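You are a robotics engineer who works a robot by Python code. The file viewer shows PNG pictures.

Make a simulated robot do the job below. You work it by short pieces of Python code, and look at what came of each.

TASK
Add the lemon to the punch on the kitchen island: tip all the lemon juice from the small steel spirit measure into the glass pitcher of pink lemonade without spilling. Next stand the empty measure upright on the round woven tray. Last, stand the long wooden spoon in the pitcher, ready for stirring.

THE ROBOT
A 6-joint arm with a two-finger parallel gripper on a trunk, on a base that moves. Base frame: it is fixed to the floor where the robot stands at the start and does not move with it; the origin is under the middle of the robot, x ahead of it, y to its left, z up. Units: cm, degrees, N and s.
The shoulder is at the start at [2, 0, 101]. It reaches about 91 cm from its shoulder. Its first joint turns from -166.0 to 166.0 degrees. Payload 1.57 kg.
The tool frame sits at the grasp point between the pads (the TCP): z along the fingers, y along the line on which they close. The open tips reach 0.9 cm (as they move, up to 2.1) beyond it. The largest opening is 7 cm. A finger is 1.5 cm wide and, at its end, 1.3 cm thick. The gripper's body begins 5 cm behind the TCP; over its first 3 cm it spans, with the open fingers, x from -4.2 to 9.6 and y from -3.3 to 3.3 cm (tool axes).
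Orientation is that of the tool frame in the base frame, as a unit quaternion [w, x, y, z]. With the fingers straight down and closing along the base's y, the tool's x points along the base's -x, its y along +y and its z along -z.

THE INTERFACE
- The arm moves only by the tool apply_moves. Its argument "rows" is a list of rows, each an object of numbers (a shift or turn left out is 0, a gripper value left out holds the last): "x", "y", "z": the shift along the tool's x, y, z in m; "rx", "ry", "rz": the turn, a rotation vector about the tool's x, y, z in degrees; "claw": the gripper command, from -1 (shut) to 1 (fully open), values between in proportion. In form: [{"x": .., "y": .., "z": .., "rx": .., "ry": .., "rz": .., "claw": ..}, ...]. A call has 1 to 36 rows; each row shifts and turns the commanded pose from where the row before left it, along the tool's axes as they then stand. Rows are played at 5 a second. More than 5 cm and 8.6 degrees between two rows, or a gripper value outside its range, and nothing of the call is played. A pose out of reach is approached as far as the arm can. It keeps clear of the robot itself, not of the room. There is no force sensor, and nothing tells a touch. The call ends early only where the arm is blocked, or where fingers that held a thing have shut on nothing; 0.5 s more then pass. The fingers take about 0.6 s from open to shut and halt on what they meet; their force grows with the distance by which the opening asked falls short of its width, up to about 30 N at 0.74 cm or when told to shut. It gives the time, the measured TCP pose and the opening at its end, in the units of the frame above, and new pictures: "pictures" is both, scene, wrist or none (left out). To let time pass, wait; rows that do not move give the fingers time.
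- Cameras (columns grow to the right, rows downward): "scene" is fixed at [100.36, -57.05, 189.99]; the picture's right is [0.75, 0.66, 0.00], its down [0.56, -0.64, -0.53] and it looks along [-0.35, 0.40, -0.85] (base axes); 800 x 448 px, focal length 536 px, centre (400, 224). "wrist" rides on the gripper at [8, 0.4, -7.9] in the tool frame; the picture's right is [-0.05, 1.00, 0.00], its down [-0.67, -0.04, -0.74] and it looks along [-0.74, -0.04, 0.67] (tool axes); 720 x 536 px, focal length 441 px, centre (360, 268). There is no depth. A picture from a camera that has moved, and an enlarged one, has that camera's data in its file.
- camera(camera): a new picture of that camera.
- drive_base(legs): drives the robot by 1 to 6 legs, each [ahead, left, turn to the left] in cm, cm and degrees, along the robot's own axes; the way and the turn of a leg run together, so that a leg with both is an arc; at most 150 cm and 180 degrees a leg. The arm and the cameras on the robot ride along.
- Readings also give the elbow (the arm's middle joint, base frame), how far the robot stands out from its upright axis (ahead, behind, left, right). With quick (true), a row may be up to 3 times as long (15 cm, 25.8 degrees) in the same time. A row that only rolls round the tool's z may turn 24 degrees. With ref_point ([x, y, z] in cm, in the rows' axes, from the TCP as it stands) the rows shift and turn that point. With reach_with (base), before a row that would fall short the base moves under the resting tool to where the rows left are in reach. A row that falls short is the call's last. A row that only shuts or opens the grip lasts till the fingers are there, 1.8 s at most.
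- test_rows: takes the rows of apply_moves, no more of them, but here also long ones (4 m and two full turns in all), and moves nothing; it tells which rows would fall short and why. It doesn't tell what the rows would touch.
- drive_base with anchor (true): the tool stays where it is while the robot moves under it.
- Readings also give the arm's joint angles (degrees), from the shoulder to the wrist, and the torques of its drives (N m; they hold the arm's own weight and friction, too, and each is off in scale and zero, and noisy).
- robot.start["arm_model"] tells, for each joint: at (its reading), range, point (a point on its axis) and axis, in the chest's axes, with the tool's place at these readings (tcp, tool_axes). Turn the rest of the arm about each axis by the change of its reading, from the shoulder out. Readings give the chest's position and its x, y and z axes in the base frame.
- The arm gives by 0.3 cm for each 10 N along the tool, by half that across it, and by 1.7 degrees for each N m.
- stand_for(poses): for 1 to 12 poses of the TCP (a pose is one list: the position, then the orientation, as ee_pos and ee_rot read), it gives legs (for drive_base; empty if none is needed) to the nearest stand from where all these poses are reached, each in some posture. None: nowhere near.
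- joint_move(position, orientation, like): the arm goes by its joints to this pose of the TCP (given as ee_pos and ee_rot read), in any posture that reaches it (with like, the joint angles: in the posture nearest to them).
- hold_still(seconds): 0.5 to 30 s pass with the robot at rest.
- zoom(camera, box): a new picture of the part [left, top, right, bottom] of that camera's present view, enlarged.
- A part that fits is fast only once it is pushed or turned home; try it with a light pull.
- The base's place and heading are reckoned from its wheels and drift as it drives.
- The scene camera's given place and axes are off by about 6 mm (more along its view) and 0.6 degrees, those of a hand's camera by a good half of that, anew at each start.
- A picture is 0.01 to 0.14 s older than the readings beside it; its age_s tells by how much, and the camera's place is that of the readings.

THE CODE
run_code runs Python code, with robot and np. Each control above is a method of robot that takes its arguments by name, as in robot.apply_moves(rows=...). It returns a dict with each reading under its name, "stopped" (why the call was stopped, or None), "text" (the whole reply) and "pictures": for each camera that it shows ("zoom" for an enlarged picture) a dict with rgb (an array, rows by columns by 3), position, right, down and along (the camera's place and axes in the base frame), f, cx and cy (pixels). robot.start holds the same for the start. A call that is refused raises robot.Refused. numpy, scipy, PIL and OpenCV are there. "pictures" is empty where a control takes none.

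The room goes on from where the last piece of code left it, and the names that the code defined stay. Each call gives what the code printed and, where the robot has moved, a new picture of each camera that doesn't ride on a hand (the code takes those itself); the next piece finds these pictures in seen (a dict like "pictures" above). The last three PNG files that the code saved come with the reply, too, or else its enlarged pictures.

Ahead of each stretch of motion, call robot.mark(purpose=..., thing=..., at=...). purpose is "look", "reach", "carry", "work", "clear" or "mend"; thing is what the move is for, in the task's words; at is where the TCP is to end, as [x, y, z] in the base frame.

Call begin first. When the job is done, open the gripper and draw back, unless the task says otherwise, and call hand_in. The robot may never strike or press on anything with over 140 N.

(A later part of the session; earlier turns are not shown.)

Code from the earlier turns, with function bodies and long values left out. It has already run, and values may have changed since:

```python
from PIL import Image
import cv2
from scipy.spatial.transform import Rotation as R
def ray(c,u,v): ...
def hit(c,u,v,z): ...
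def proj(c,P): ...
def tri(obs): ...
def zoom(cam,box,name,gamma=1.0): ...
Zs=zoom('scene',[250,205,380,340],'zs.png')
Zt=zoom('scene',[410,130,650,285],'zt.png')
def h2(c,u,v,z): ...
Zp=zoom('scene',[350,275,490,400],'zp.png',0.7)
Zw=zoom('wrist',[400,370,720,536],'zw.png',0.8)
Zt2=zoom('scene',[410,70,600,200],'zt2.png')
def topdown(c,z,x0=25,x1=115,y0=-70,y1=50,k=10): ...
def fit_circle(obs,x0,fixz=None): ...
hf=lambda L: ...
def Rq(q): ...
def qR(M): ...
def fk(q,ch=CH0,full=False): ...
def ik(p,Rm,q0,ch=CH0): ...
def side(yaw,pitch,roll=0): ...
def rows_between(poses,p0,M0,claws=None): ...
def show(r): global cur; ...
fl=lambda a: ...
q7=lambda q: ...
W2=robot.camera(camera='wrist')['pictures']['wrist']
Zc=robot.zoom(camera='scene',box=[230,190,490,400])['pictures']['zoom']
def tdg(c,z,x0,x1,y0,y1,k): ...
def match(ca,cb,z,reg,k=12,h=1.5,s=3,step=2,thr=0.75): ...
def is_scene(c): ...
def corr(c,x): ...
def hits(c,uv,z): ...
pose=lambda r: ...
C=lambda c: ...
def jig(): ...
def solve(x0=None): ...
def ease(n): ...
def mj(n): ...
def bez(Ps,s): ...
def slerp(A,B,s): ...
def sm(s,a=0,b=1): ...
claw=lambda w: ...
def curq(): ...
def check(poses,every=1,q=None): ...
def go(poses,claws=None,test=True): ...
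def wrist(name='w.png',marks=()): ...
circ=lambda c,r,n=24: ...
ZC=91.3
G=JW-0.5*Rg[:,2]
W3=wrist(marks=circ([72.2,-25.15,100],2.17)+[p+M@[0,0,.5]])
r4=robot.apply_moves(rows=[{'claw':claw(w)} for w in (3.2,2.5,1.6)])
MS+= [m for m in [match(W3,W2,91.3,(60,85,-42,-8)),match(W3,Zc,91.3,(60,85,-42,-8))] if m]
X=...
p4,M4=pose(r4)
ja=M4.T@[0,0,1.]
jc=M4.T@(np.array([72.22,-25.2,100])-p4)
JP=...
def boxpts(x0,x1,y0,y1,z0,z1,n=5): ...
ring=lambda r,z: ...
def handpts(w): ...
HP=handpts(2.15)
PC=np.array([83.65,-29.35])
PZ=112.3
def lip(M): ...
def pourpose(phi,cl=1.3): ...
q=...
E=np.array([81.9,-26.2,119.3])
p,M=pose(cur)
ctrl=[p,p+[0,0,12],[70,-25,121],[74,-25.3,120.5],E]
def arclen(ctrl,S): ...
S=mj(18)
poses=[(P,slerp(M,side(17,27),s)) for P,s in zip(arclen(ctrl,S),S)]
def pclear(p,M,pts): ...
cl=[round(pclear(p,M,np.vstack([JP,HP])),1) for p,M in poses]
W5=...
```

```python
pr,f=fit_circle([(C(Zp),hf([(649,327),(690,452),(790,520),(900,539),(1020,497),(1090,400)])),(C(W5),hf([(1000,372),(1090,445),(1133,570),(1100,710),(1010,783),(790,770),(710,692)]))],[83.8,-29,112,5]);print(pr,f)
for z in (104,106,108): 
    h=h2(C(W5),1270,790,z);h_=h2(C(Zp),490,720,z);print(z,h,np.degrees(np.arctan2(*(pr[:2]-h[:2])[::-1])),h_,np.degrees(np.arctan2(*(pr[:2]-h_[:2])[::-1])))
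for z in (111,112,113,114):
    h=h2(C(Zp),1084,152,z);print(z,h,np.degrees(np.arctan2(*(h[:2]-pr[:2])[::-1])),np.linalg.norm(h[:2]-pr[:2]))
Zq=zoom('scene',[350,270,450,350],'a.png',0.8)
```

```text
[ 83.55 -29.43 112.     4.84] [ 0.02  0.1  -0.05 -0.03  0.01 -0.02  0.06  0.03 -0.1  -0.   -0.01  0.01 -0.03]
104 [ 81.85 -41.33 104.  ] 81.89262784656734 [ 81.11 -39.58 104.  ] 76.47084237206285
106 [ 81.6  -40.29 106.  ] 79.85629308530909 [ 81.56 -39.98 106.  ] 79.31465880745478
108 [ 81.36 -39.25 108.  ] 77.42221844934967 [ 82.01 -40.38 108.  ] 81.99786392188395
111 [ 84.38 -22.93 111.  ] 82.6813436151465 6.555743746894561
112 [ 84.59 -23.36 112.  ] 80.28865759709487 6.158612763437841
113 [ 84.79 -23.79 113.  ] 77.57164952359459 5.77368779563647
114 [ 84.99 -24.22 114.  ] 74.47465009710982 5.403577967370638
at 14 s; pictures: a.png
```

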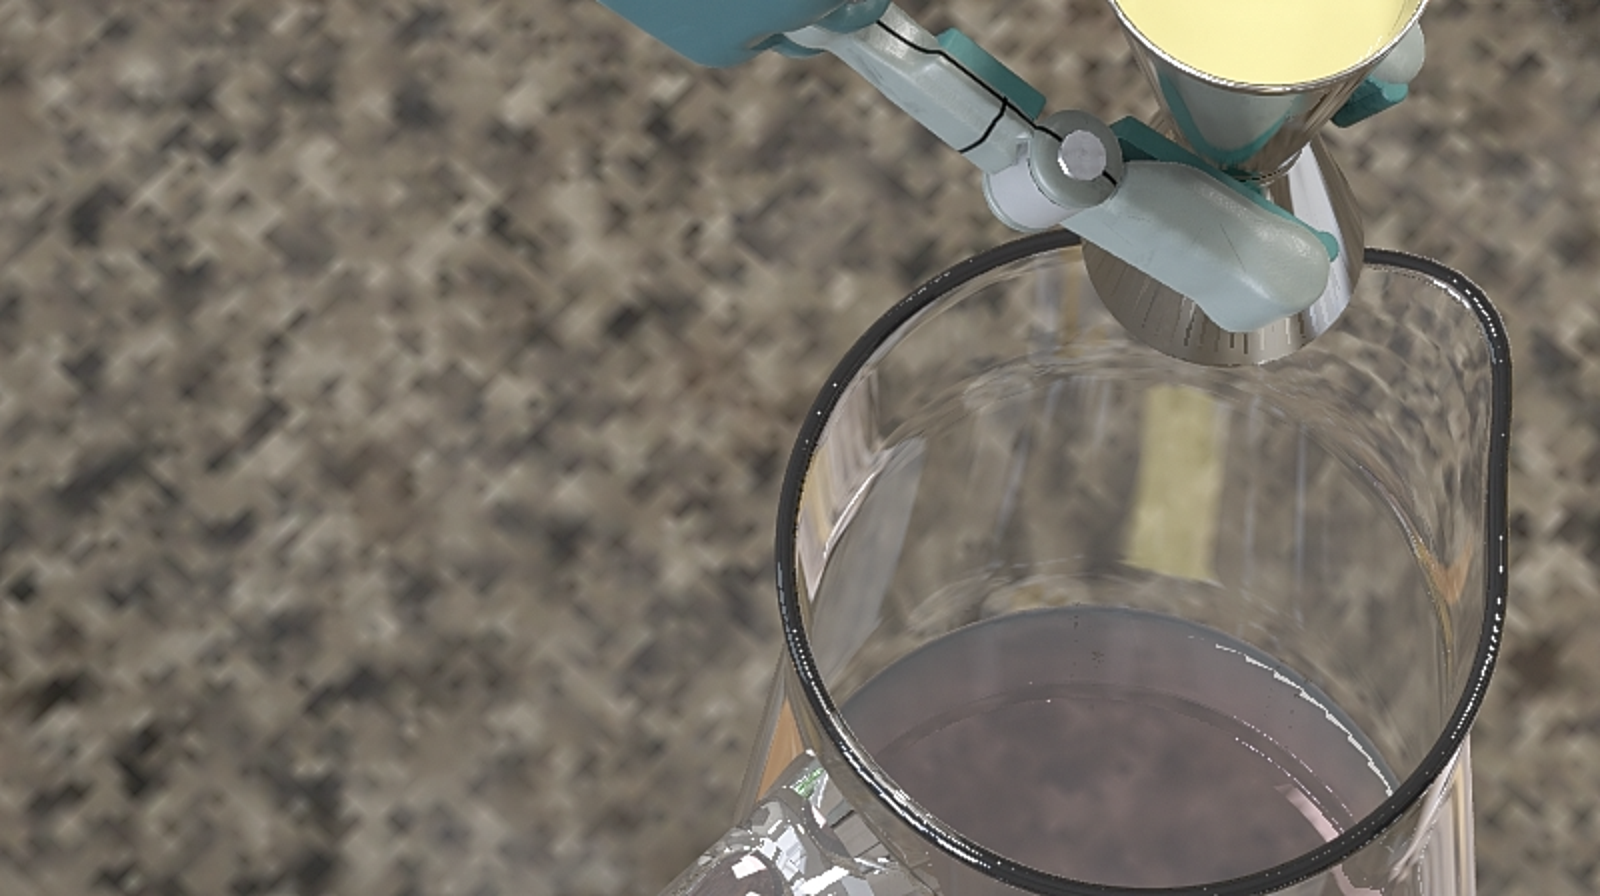

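```python
PC=np.array([83.6,-29.3])
dphi=np.r_[2,4,4.5,4,3.5,np.full(18,3.3),4,5,6,7,7,7,7,6,4,2];phis=np.cumsum(dphi);print(len(phis),phis[-1])
p,M=pose(cur);d0=p-pourpose(0,1.5)[0]
poses=[]
for i,ph in enumerate(phis):
    pp,MM,t,lz=pourpose(ph,1.5);poses.append((pp+d0*(1-sm(i+1,0,6)),MM))
print(np.array([round(pclear(p,M,np.vstack([JP,HP])),1) for p,M in poses]));check(poses,4)
robot.mark(purpose='work',thing='lemon juice from the spirit measure into the pitcher',at=fl(poses[-1][0]))
r6=go(poses+[poses[-1]]*3)
W6=wrist(marks=circ([*PC,112],4.87))
Zg6=zoom('scene',[340,240,500,400],'b.png',0.7)
```

```text
33 132.39999999999998
[3.  2.7 2.3 1.9 1.6 1.5 1.5 1.5 1.5 1.5 1.5 1.6 1.7 1.9 2.1 2.3 2.3 2.2 2.1 2.  2.  1.9 1.7 1.7 1.6 1.5 1.5 1.8 2.3 2.4 2.3 2.3 2.3]
0 [ 81.9  -26.21 119.27] [   8.   47.   41. -142.  -38.  -42.] dq 1.1 e 0.0
4 [ 82.02 -25.3  118.22] [   7.   46.   45. -139.  -35.  -29.] dq 2.4 e 0.0
8 [ 82.24 -24.49 118.18] [   7.   46.   46. -135.  -33.  -20.] dq 2.3 e 0.0
12 [ 82.49 -23.86 118.05] [   7.   46.   48. -129.  -31.  -12.] dq 1.8 e 0.0
16 [ 82.72 -23.46 117.73] [   7.   46.   49. -122.  -29.   -6.] dq 1.9 e 0.0
20 [ 82.94 -23.32 117.25] [   7.   46.   51. -115.  -28.   -0.] dq 1.8 e 0.0
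24 [ 83.19 -23.48 116.8 ] [   7.   47.   51. -108.  -28.    9.] dq 3.6 e 0.0
28 [ 83.76 -24.49 118.3 ] [   8.   48.   46. -113.  -30.   41.] dq 11.0 e 0.0
32 [ 84.19 -25.61 120.79] [   9.   51.   37. -121.  -34.   69.] dq 2.9 e 0.0
stopped None t 21.7 pos [84.3, -25.62, 120.85] w 2.14 q [8.6, 51.3, 0.0, 36.2, -120.9, -34.4, 69.7] base [-0.43, -22.31, 0.0]
tau [0.23, -23.45, -0.69, -7.68, 0.89, 0.62, -0.07]
err [ 0.11 -0.01  0.06] [-0.13 -0.1   0.42]
at 22 s; pictures: scene, w.png, b.png
```

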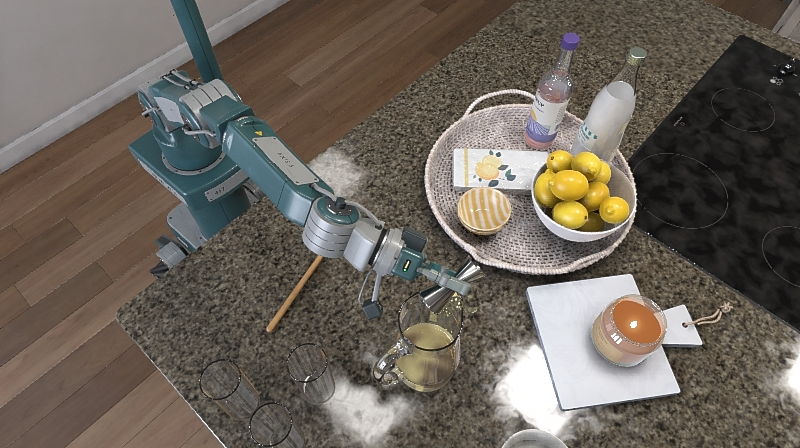

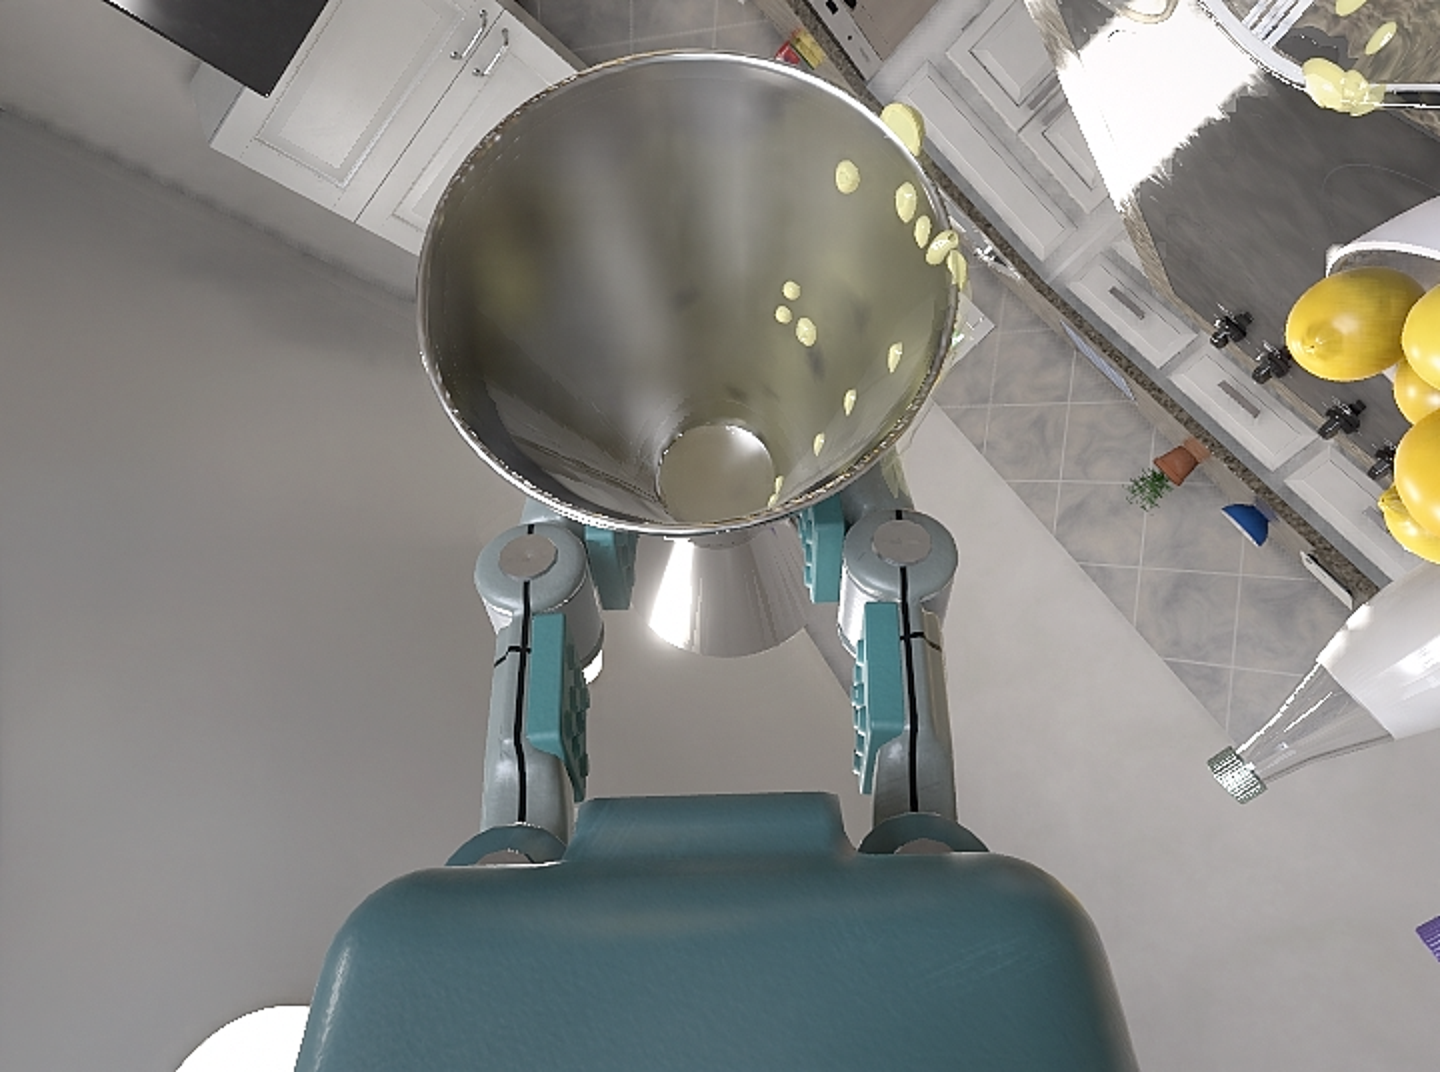

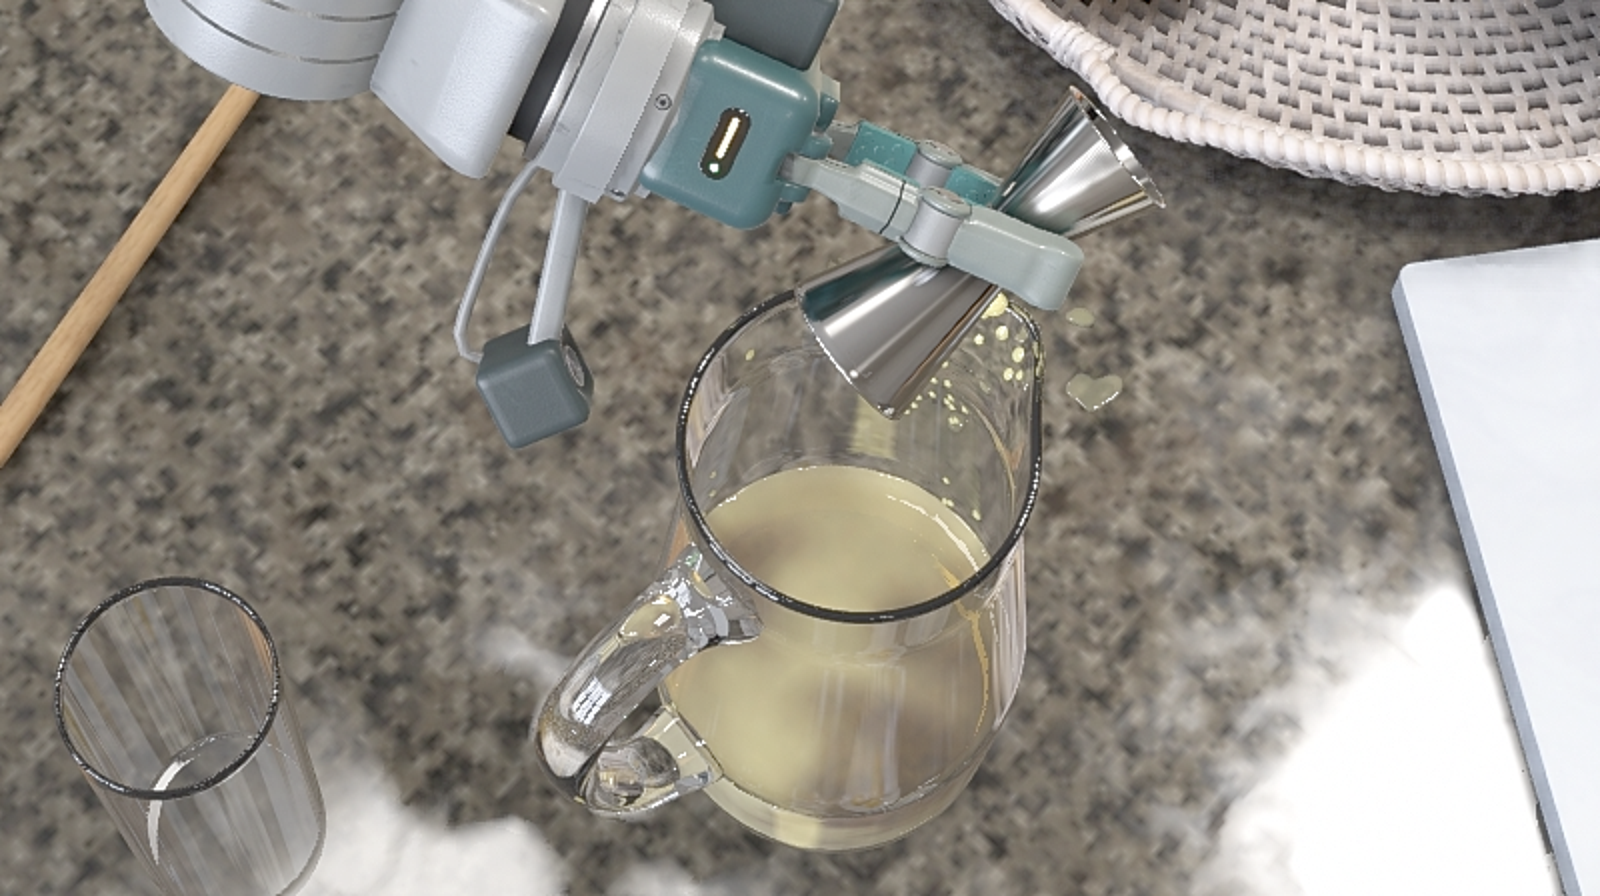

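```python
Zq=zoom('scene',[420,270,510,340],'a.png',0.8)
print('drops',h2(C(Zg6),1094,390,ZC),np.linalg.norm(h2(C(Zg6),1067,390,ZC)-h2(C(Zg6),1121,390,ZC)),h2(C(Zg6),1080,317,ZC))
Zw['pre']=True
obs=[(C(Zt),hf([(205,280),(222,150),(275,50),(240,430),(320,570),(400,650),(1380,250),(1310,130),(1370,570),(1310,650)])),
(C(Zt2),hf([(262,720),(290,590),(340,490),(430,395),(600,292),(750,252),(900,240),(1330,355)])),
(C(Zw),hf([(1430,775),(1200,835),(1000,895),(900,950)])),(C(W2),hf([(20,250),(90,165),(150,85)])),(C(W5),hf([(20,990),(120,880),(200,760)]))]
tr,f=fit_circle(obs,[75,14,96,22]);print('tray',tr,f)
ZF=92.2
print('floor edge',[ (h2(C(Zt2),*p,ZF),round(np.linalg.norm(h2(C(Zt2),*p,ZF)[:2]-tr[:2]),1)) for p in [(800,350),(620,390),(500,450),(400,550)]])
print('napkin top',[h2(C(Zt2),*p,94.0) for p in [(447,543),(1095,567),(443,803)]],'bottom',h2(C(Zt2),447,835,ZF))
print('syrup',h2(C(Zt2),1040,465,ZF))
print('handle',h2(C(Zt2),520,330,tr[2]),[ (h2(C(Zt2),870,148,z),np.linalg.norm(h2(C(Zt2),870,148,z)[:2]-tr[:2])) for z in (99,100,101)])
for z in np.arange(91.2,93.3,0.2):
    A,oa=tdg(C(W5),z,82,91,0,7,15);B,ob=tdg(C(Zt),z,82,91,0,7,15);k=oa&ob
    print(round(z,1),round(float(np.corrcoef(A[k],B[k])[0,1]),2),k.mean().round(2),end=' | ')
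Image.fromarray(topdown(C(Zt2),ZF,45,85,0,45,22)).save('b.png')
```

```text
drops [ 84.04 -15.1   91.3 ] 1.8994108567823842 [ 82.   -13.15  91.3 ]
tray [76.18 16.37 95.16 22.64] [-0.05  0.11  0.14 -0.15  0.07  0.11 -0.02 -0.08  0.09 -0.02 -0.01 -0.08 -0.01 -0.09  0.02  0.01  0.05 -0.02 -0.07 -0.06  0.1  -0.04  0.22 -0.03
 -0.05  0.03 -0.12 -0.08]
floor edge [(array([60.95, 30.05, 92.2 ]), np.float64(20.5)), (array([57.18, 24.36, 92.2 ]), np.float64(20.6)), (array([55.62, 19.38, 92.2 ]), np.float64(20.8)), (array([55.71, 13.53, 92.2 ]), np.float64(20.7))]
napkin top [array([57.56, 13.49, 94.  ]), array([74.76, 26.64, 94.  ]), array([64.  ,  4.74, 94.  ])] bottom [64.19  4.95 92.2 ]
syrup [70.38 30.94 92.2 ]
handle [54.22 21.93 95.16] [(array([60.26, 33.35, 99.  ]), np.float64(23.276504391916212)), (array([ 60.7 ,  32.35, 100.  ]), np.float64(22.24834311925229)), (array([ 61.14,  31.35, 101.  ]), np.float64(21.22652052941833))]
91.2 0.17 1.0 | 91.4 0.27 1.0 | 91.6 0.42 1.0 | 91.8 0.56 1.0 | 92.0 0.66 1.0 | 92.2 0.65 1.0 | 92.4 0.53 1.0 | 92.6 0.32 1.0 | 92.8 0.12 1.0 | 93.0 -0.03 1.0 | 93.2 -0.11 1.0 |
at 22 s; pictures: a.png, b.png
```

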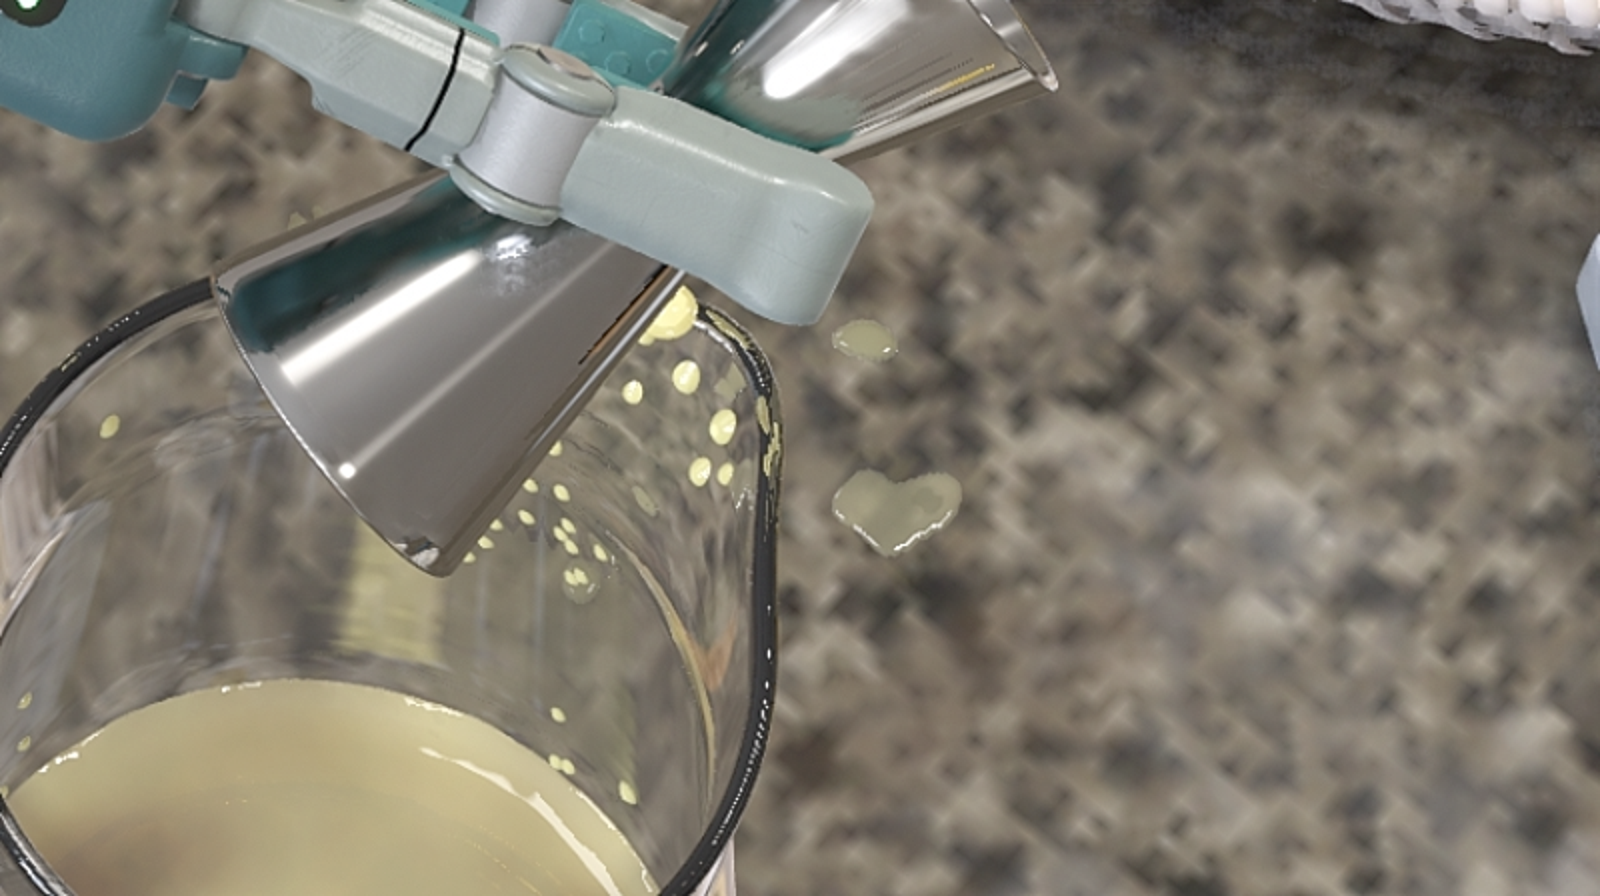

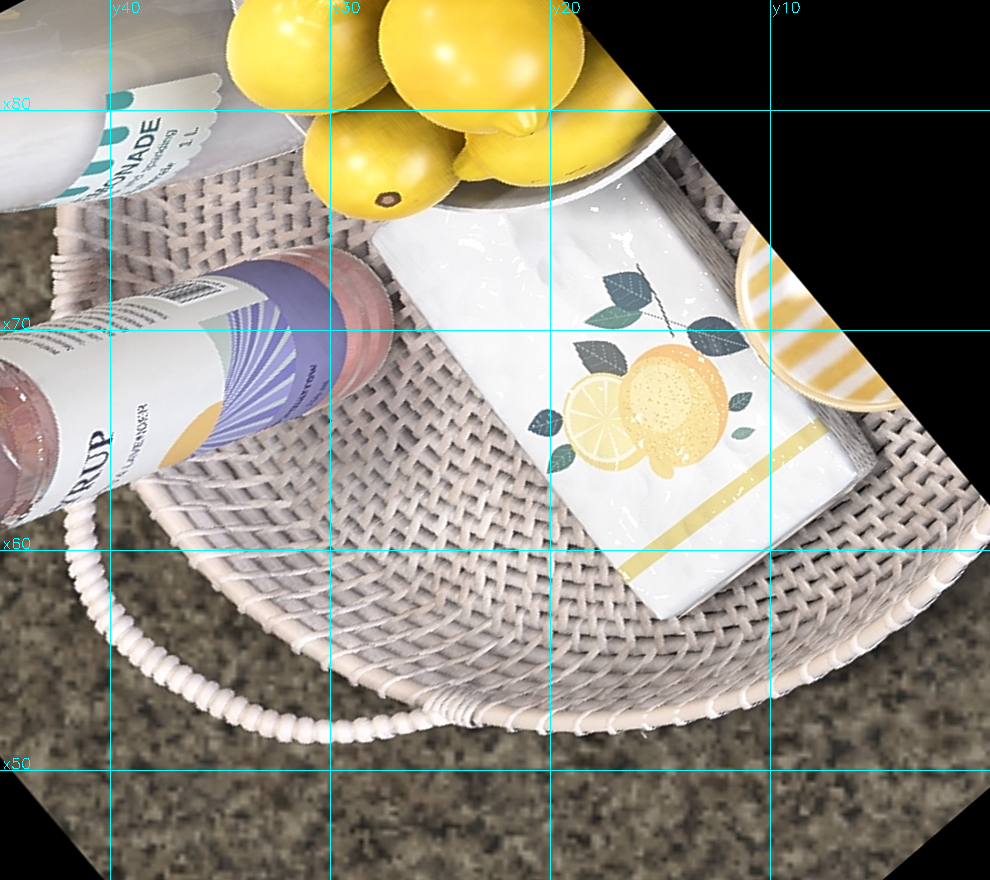

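```python
Rt=R.from_euler('z',38,degrees=True).as_matrix()@M4
jb=jc-8.7*ja
T=np.array([62.8,23.6,92.2])-Rt@jb;T1=T+[0,0,3.5];print(T)
p,M=pose(cur)
rolls=np.cumsum([6,14,20,22,20,16,11]);poses=[(p,M@R.from_euler('z',-a,degrees=True).as_matrix()) for a in rolls]
Mu=M@R.from_euler('z',-132.4,degrees=True).as_matrix();rem=132.4-rolls[-1]
S=ease(22);ctrl=[p,[74,-8,122],[62,18,116],T1+[0,0,8],T1]
for i,(P,s) in enumerate(zip(arclen(ctrl,S),S)):
    poses.append((P,slerp(Mu,Rt,sm(s,0,.95))@R.from_euler('z',rem*max(0,1-(i+1)/6)**2,degrees=True).as_matrix()))
def tclear(p,M,pts):
    A=pts@M.T+p;o={}
    o['rim']=np.hypot(np.linalg.norm(A[:,:2]-tr[:2],axis=1)-tr[3],A[:,2]-tr[2]).min()-.6
    t=np.linspace(0,1,30);an=np.radians(166-68*t);Hh=np.stack([tr[0]+22.6*np.cos(an),tr[1]+22.6*np.sin(an),95.2+4.6*np.sin(np.pi*t)**.6],-1)
    o['handle']=np.linalg.norm(A[:,None]-Hh,axis=2).min()-.6
    for n,c,r_,zt in [('syrup',(70.4,31),3.6,121),('lemons',(88,15.5),11,110),('bowl',(74,2),5.7,99),('bottle',(81,32),4.6,125)]:
        o[n]=np.maximum(np.linalg.norm(A[:,:2]-c,axis=1)-r_,A[:,2]-zt).min()
    return o
cs=[tclear(p,M,np.vstack([JP,handpts(5)])) for p,M in poses+[(T,Rt)]];cm={k:round(min(c[k] for c in cs),1) for k in cs[0]};print(cm)
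print(min(pclear(p,M,np.vstack([JP,HP])) for p,M in poses));check(poses,4)
if min(cm.values())>0.8:
    robot.mark(purpose='carry',thing='empty spirit measure to the woven tray',at=fl(T))
    r7=go(poses)
    W7=wrist(marks=circ([62.8,23.6,92.2],1.92))
    Zg7=zoom('scene',[440,85,570,185],'b.png',0.9)
```

```text
[62.56 23.3  96.12]
{'rim': np.float64(1.9), 'handle': np.float64(1.7), 'syrup': np.float64(4.9), 'lemons': np.float64(7.1), 'bowl': np.float64(9.8), 'bottle': np.float64(12.0)}
2.9926592659911706
0 [ 84.3  -25.62 120.85] [   9.   52.   36. -121.  -35.   64.] dq 6.0 e 0.0
4 [ 84.3  -25.62 120.85] [   9.   52.   36. -121.  -35.  -12.] dq 20.0 e 0.0
8 [ 83.66 -24.53 120.91] [   8.   49.   41. -119.  -33.  -55.] dq 7.8 e 0.0
12 [ 79.07 -16.19 120.79] [   2.   37.   62. -109.  -26.  -77.] dq 5.1 e 0.0
16 [ 71.98  -1.97 118.7 ] [ -10.   29.   75. -106.  -25.  -83.] dq 3.2 e 0.0
20 [ 65.48  13.23 113.31] [ -23.   32.   78. -107.  -25.  -84.] dq 3.1 e 0.0
24 [ 62.65  22.39 104.47] [-31.  40.  77. -94. -22. -97.] dq 5.2 e 0.0
28 [62.56 23.3  99.62] [ -31.   44.   78.  -81.  -21. -111.] dq 1.0 e 0.0
stopped None t 28.4 pos [62.73, 23.52, 99.56] w 2.14 q [-31.8, 44.2, 0.0, 77.8, -81.4, -21.0, -109.9] base [-0.43, -22.31, 0.0]
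tau [0.23, -21.82, -0.58, -7.33, 0.41, -0.67, 0.05]
err [ 0.17  0.22 -0.06] [-0.06  0.03 -0.39]
at 28 s; pictures: scene, w.png, b.png
```

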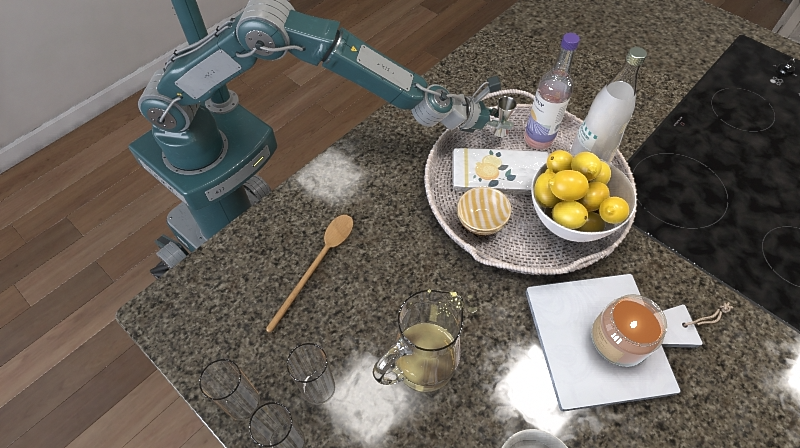

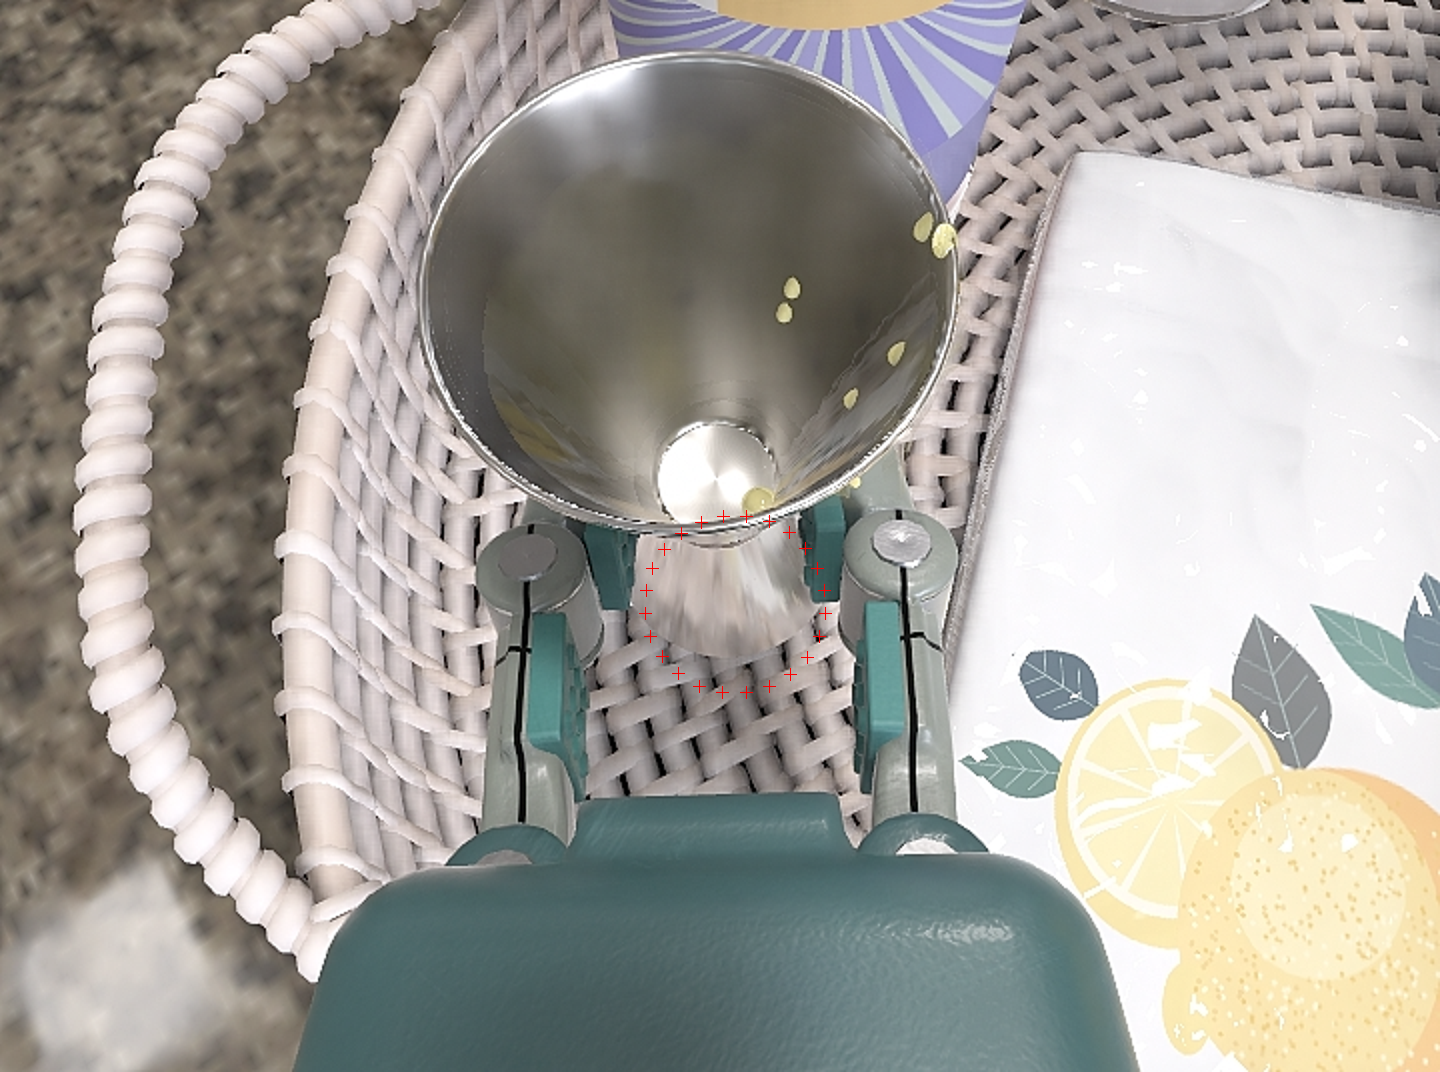

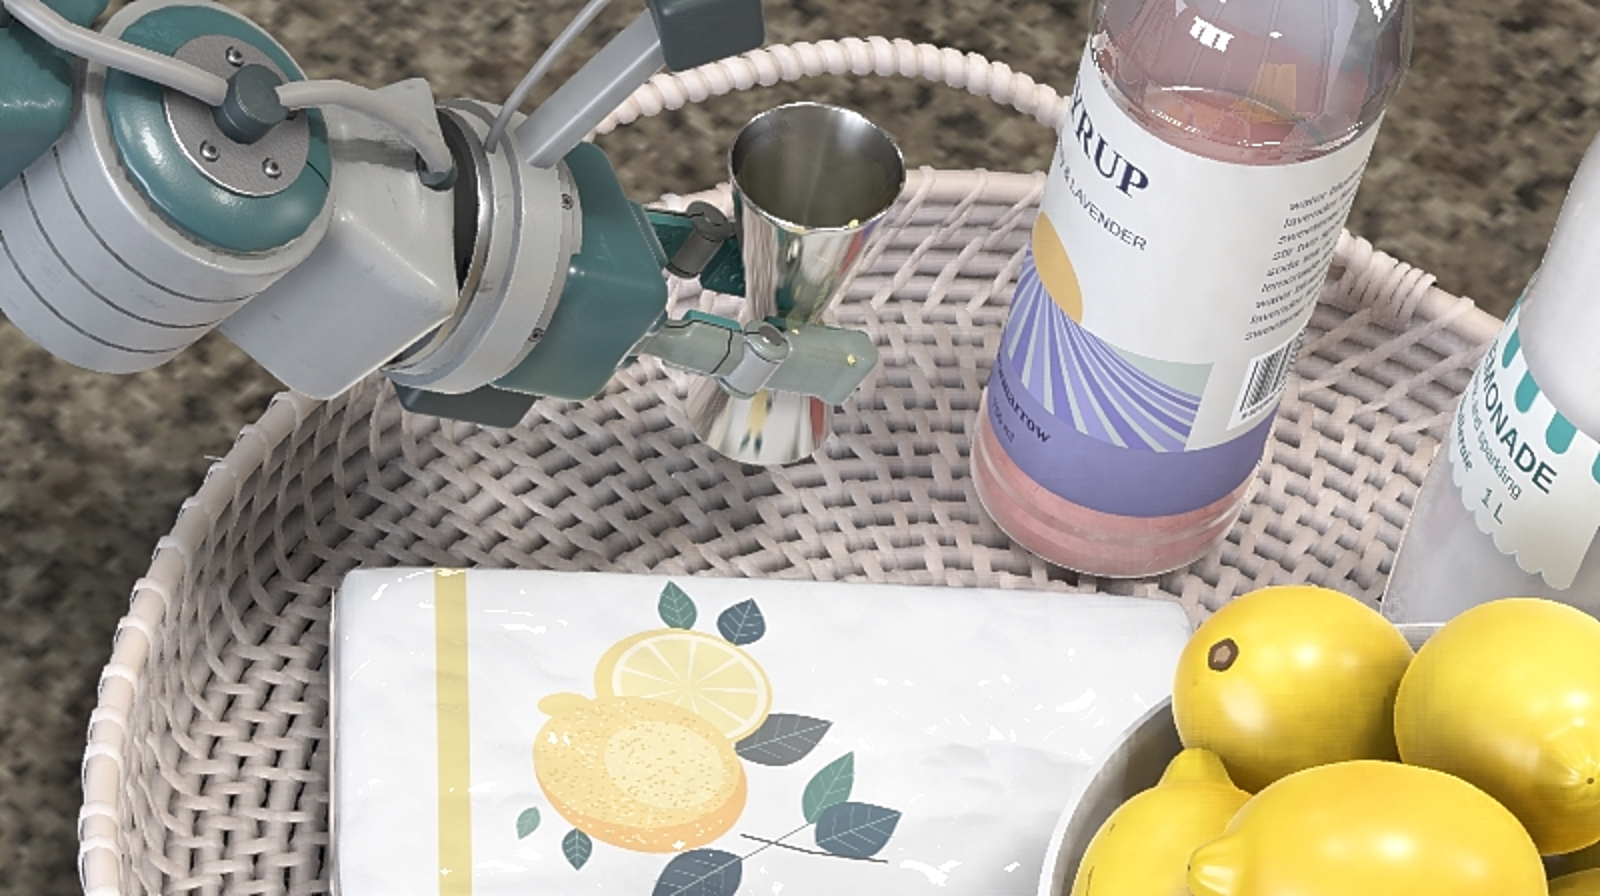

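```python
print(tri([(C(W7),1175/2,812/2),(C(Zg7),344,695/2)]),tri([(C(W7),479,381),(C(Zg7),669/2,581/2)]))
print('napkin edge',h2(C(W7),1050,205,93.9),h2(C(W7),948,640,93.9))
for z in np.arange(91.4,93.1,0.2):
    A,oa=tdg(C(W7),z,59.2,61.4,19.4,21.6,20);B,ob=tdg(C(Zt2),z,59.2-.3,61.4+.3,19.4-.3,21.6+.3,20)
    m=cv2.matchTemplate(B,A,cv2.TM_CCOEFF_NORMED);print(round(z,1),m[6,6].round(2),m.max().round(2),(np.array(np.unravel_index(m.argmax(),m.shape))-6)/20)
p,M=pose(cur);print('rim centre proj',proj(C(Zg7),p+M@jc)*2,'seen ~ (817,166)')
print('box corners',proj(C(Zg7),np.array([p+M@v for v in ([-4.2,1.8,-5],[-4.2,1.8,-6],[-4.2,1.8,-9])]))*2)
Zq=zoom('scene',[390,260,510,350],'a.png',0.8)
```

```text
(array([66.65, 15.7 , 94.12]), [0.19, 0.19]) (array([64.15, 18.56, 94.08]), [0.12, 0.12])
napkin edge [73.28 26.09 93.9 ] [65.39 20.28 93.9 ]
91.4 0.0 0.4 [0.05 0.3 ]
91.6 0.11 0.48 [0.15 0.25]
91.8 0.23 0.49 [0.2 0.1]
92.0 0.16 0.51 [ 0.3  -0.05]
92.2 -0.01 0.48 [ 0.3 -0.2]
92.4 -0.08 0.33 [ 0.3 -0.3]
92.6 -0.06 0.23 [-0.15 -0.3 ]
92.8 0.03 0.43 [0.1 0.3]
93.0 0.1 0.45 [0.2 0.2]
rim centre proj [807.77 157.47] seen ~ (817,166)
box corners [[540.12 435.82]
 [508.75 430.38]
 [413.02 413.78]]
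at 28 s; pictures: a.png
```

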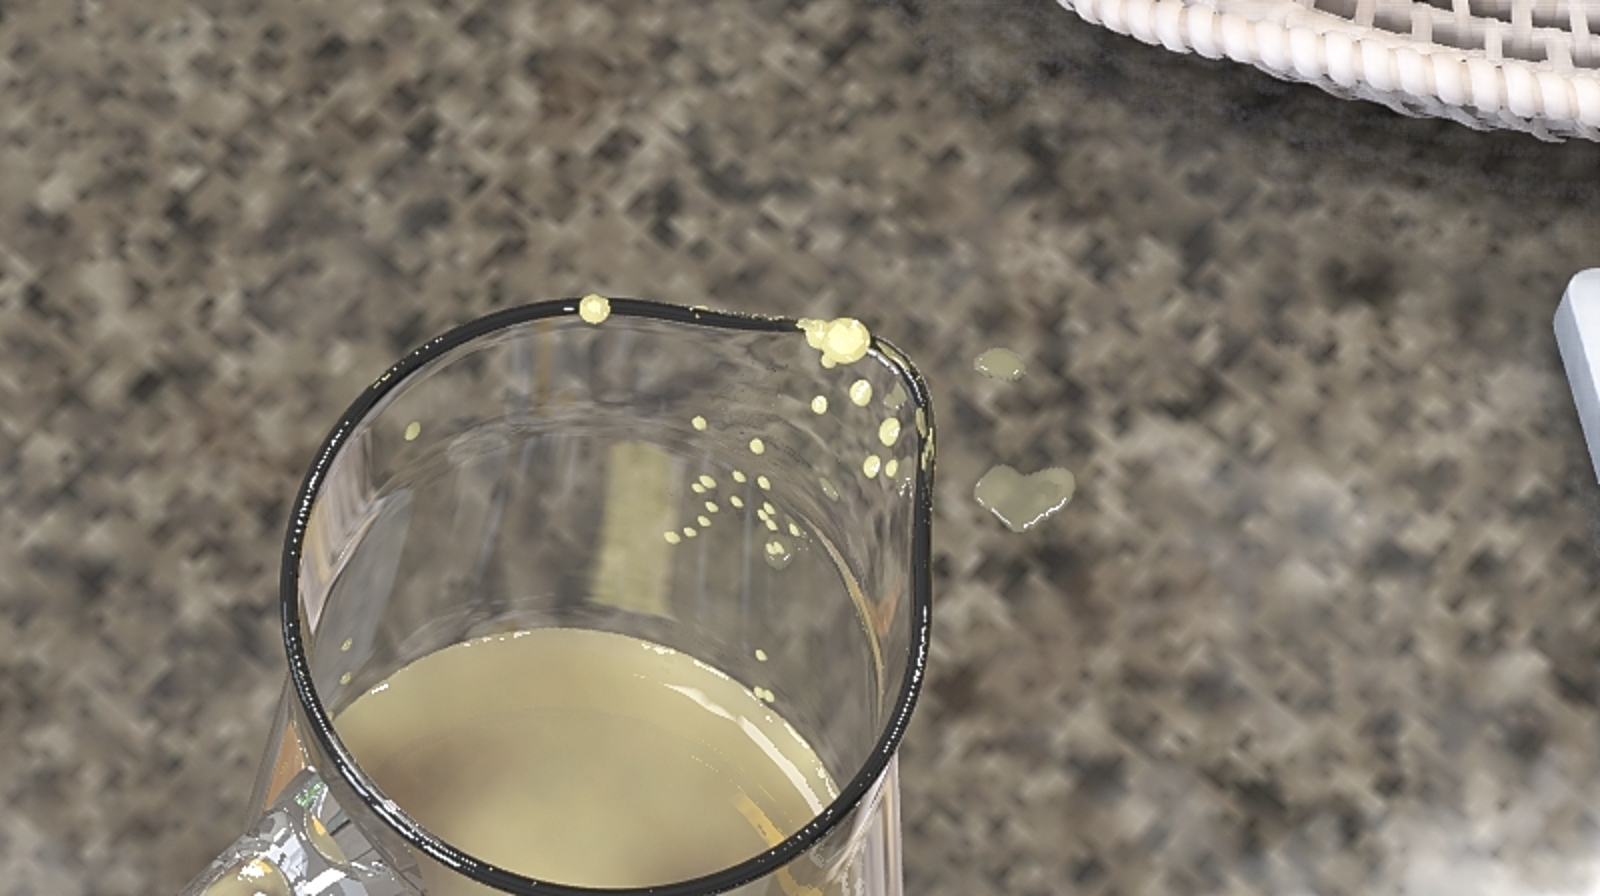

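```python
p,M=pose(cur);T=np.array([62.65,23.45,95.95])
robot.mark(purpose='carry',thing='empty spirit measure to the woven tray',at=fl(T))
poses=[(p+(T-p)*s,slerp(M,Rt,s)) for s in (0.12,0.38,0.64,0.83,0.94,1.0)]
r8=go(poses)
W8=wrist()
Zg8=zoom('scene',[440,85,570,185],'b.png',0.9)
```

```text
stopped None t 29.7 pos [62.49, 23.46, 96.36] w 2.14 q [-31.6, 46.8, 0.0, 79.0, -72.5, -22.4, -119.9] base [-0.43, -22.31, 0.0]
tau [0.18, -17.09, -0.59, -5.84, 0.22, -0.23, -0.06]
err [-0.16  0.01  0.41] [ 0.1  -0.02  0.12]
at 30 s; pictures: scene, w.png, b.png
```

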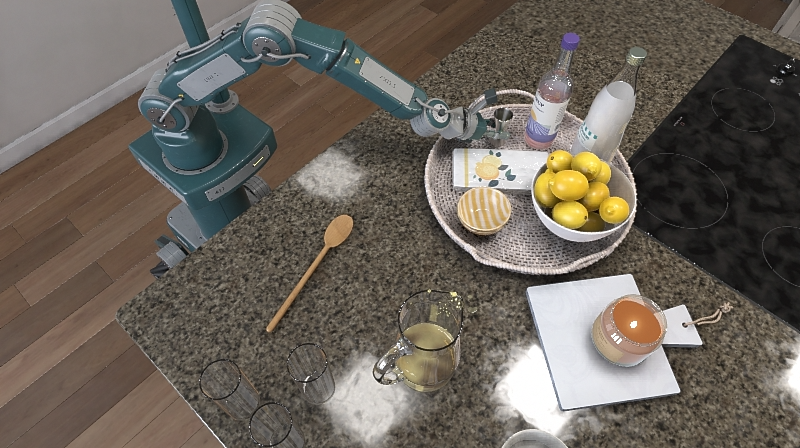

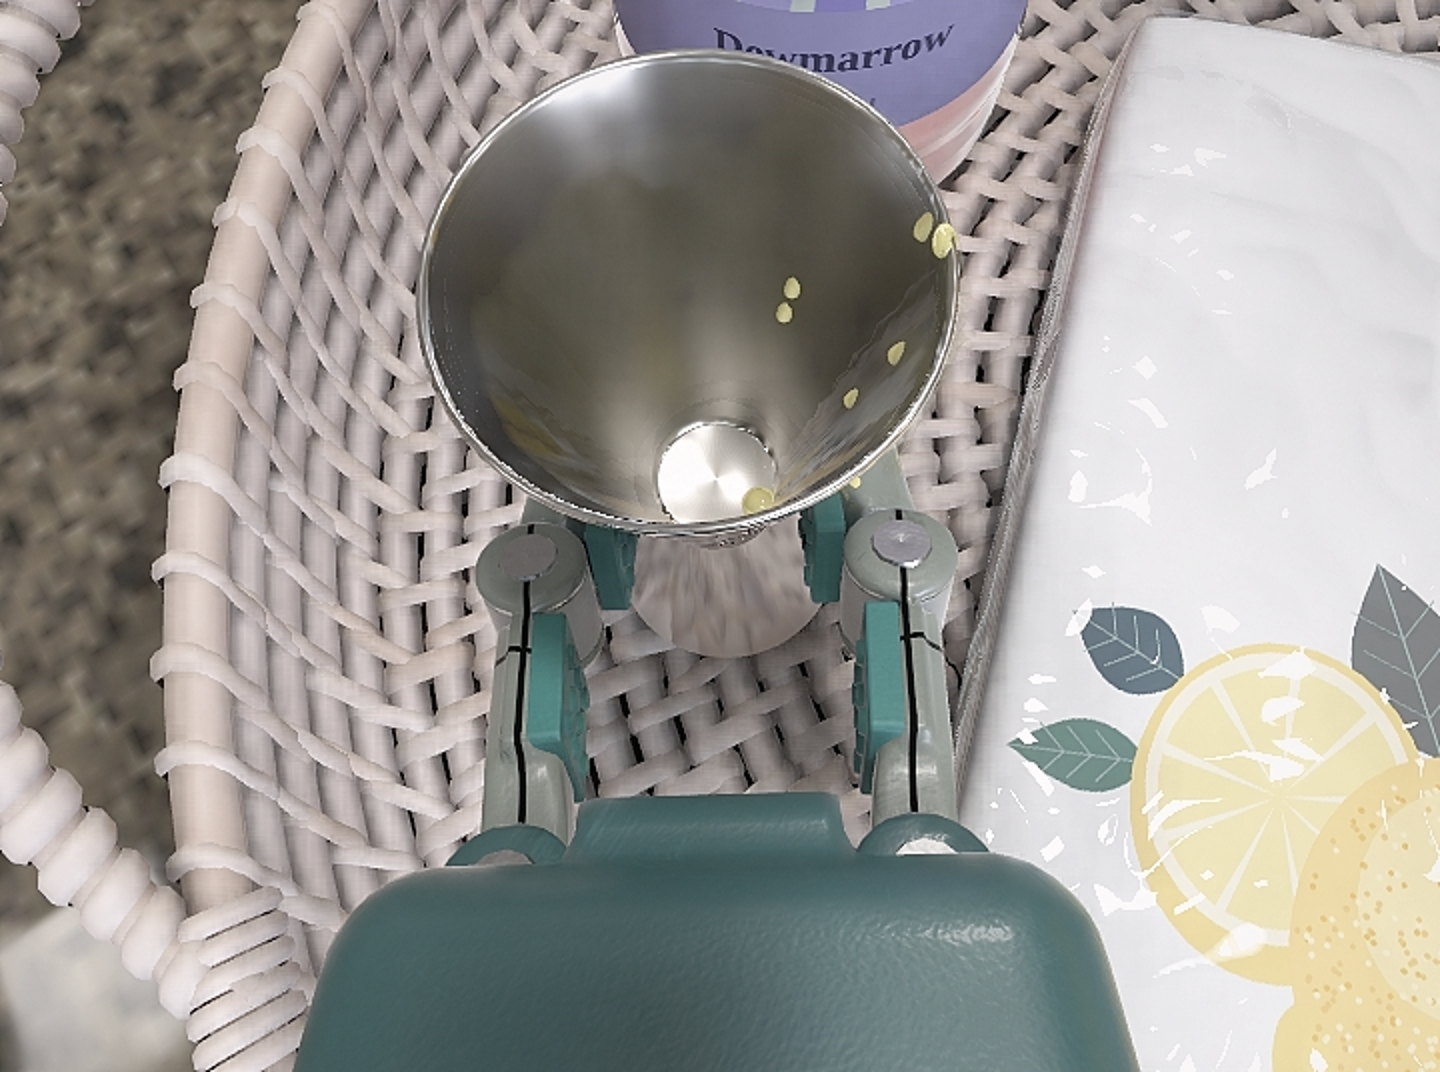

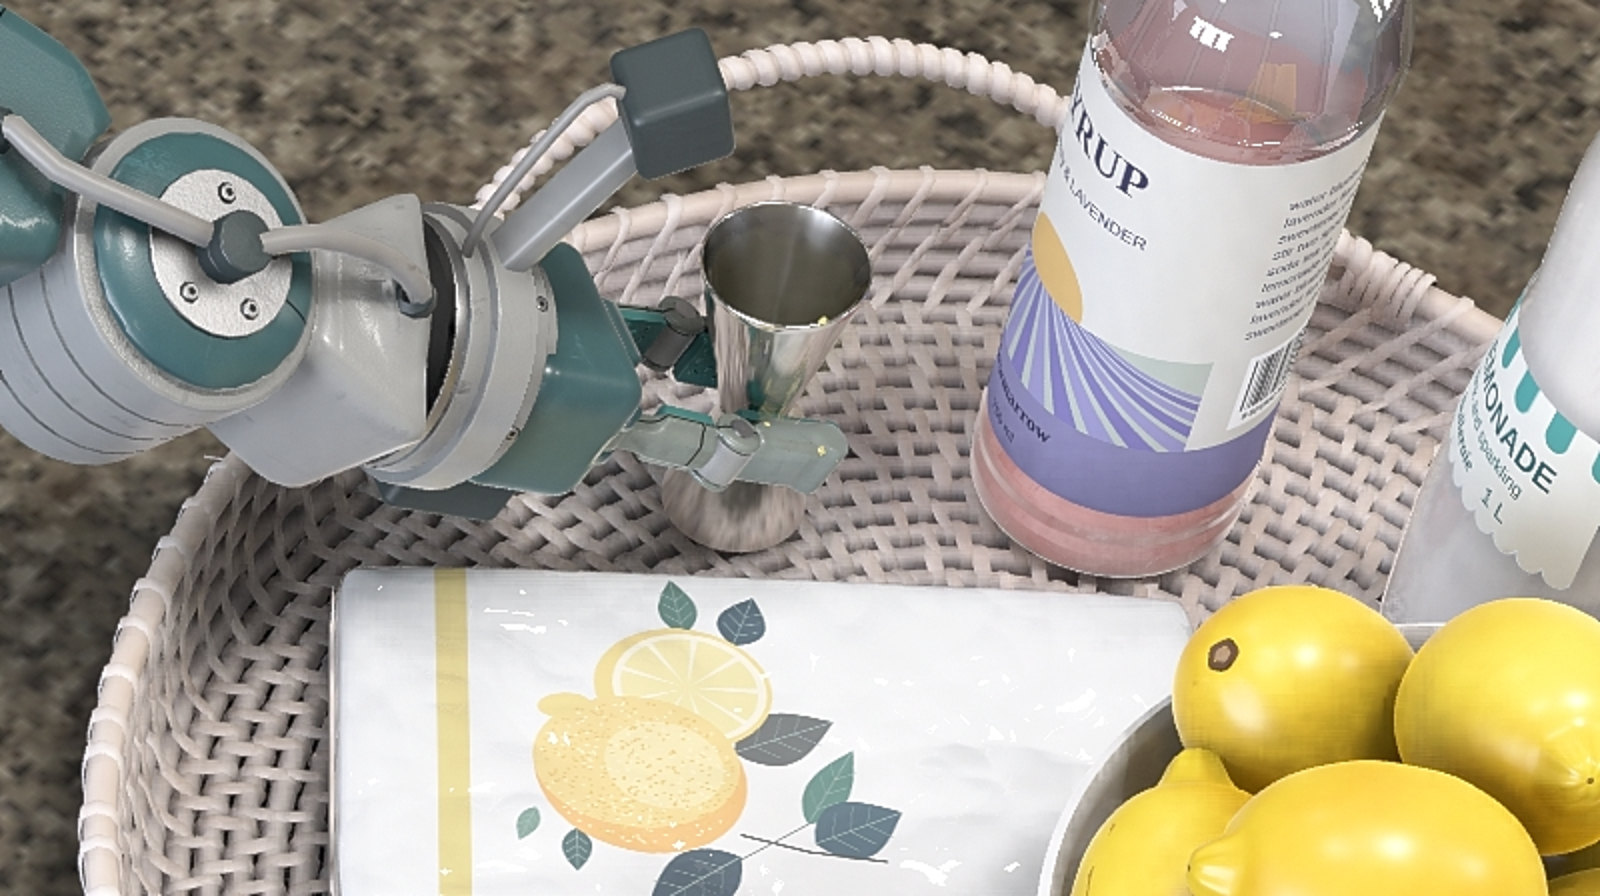

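```python
p,M=pose(cur);p1=p+[0,0,0.25];E=p-9*M[:,2]+[0,0,5.5]
poses=[(p,M),(p1,M),(p1,M)]+[(P,M) for P in arclen([p1,p1-7*M[:,2],E],ease(8))]
robot.mark(purpose='clear',thing='empty spirit measure',at=fl(E))
r9=go(poses,[claw(3.0),claw(5.6),None]+[None]*8)
W9=wrist()
Zg9=zoom('scene',[440,85,570,185],'b.png',0.9)
print('end',h2(C(Zs),488,843,ZC+.65),h2(C(W2),1195,906,ZC+.65))
print('end centre',tri([(C(Zs),249.5,412),(C(W2),586,452.8)]))
print('mid',h2(C(Zs),604,691,ZC+.7),h2(C(W2),1085,900,ZC+.7))
print('neck',h2(C(Zs),885,275,ZC+.9),'tip',tri([(C(Zs),511,35),(C(W2),83,420),(C(Zw),382,220)]))
print('handle w',np.linalg.norm(h2(C(W2),1120,878,ZC+.65)-h2(C(W2),1118,926,ZC+.65)))
```

```text
stopped None t 32.5 pos [58.09, 16.91, 105.68] w 5.57 q [-28.1, 29.2, 0.0, 93.7, -83.1, -24.5, -110.6] base [-0.43, -22.31, 0.0]
tau [-0.07, -16.93, -0.74, -6.92, 0.58, -0.6, 0.01]
err [ 0.15  0.07 -0.24] [-0.14  0.14  0.14]
end [ 56.99 -44.29  91.95] [ 56.87 -44.37  91.95]
end centre (array([ 56.76, -43.72,  91.95]), [0.05, 0.05])
mid [ 56.12 -38.89  92.  ] [ 56.22 -41.38  92.  ]
neck [ 52.64 -23.46  92.2 ] tip (array([ 50.75, -15.11,  92.45]), [0.02, 0.07, 0.08])
handle w 1.284167329345159
at 33 s; pictures: scene, w.png, b.png
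```

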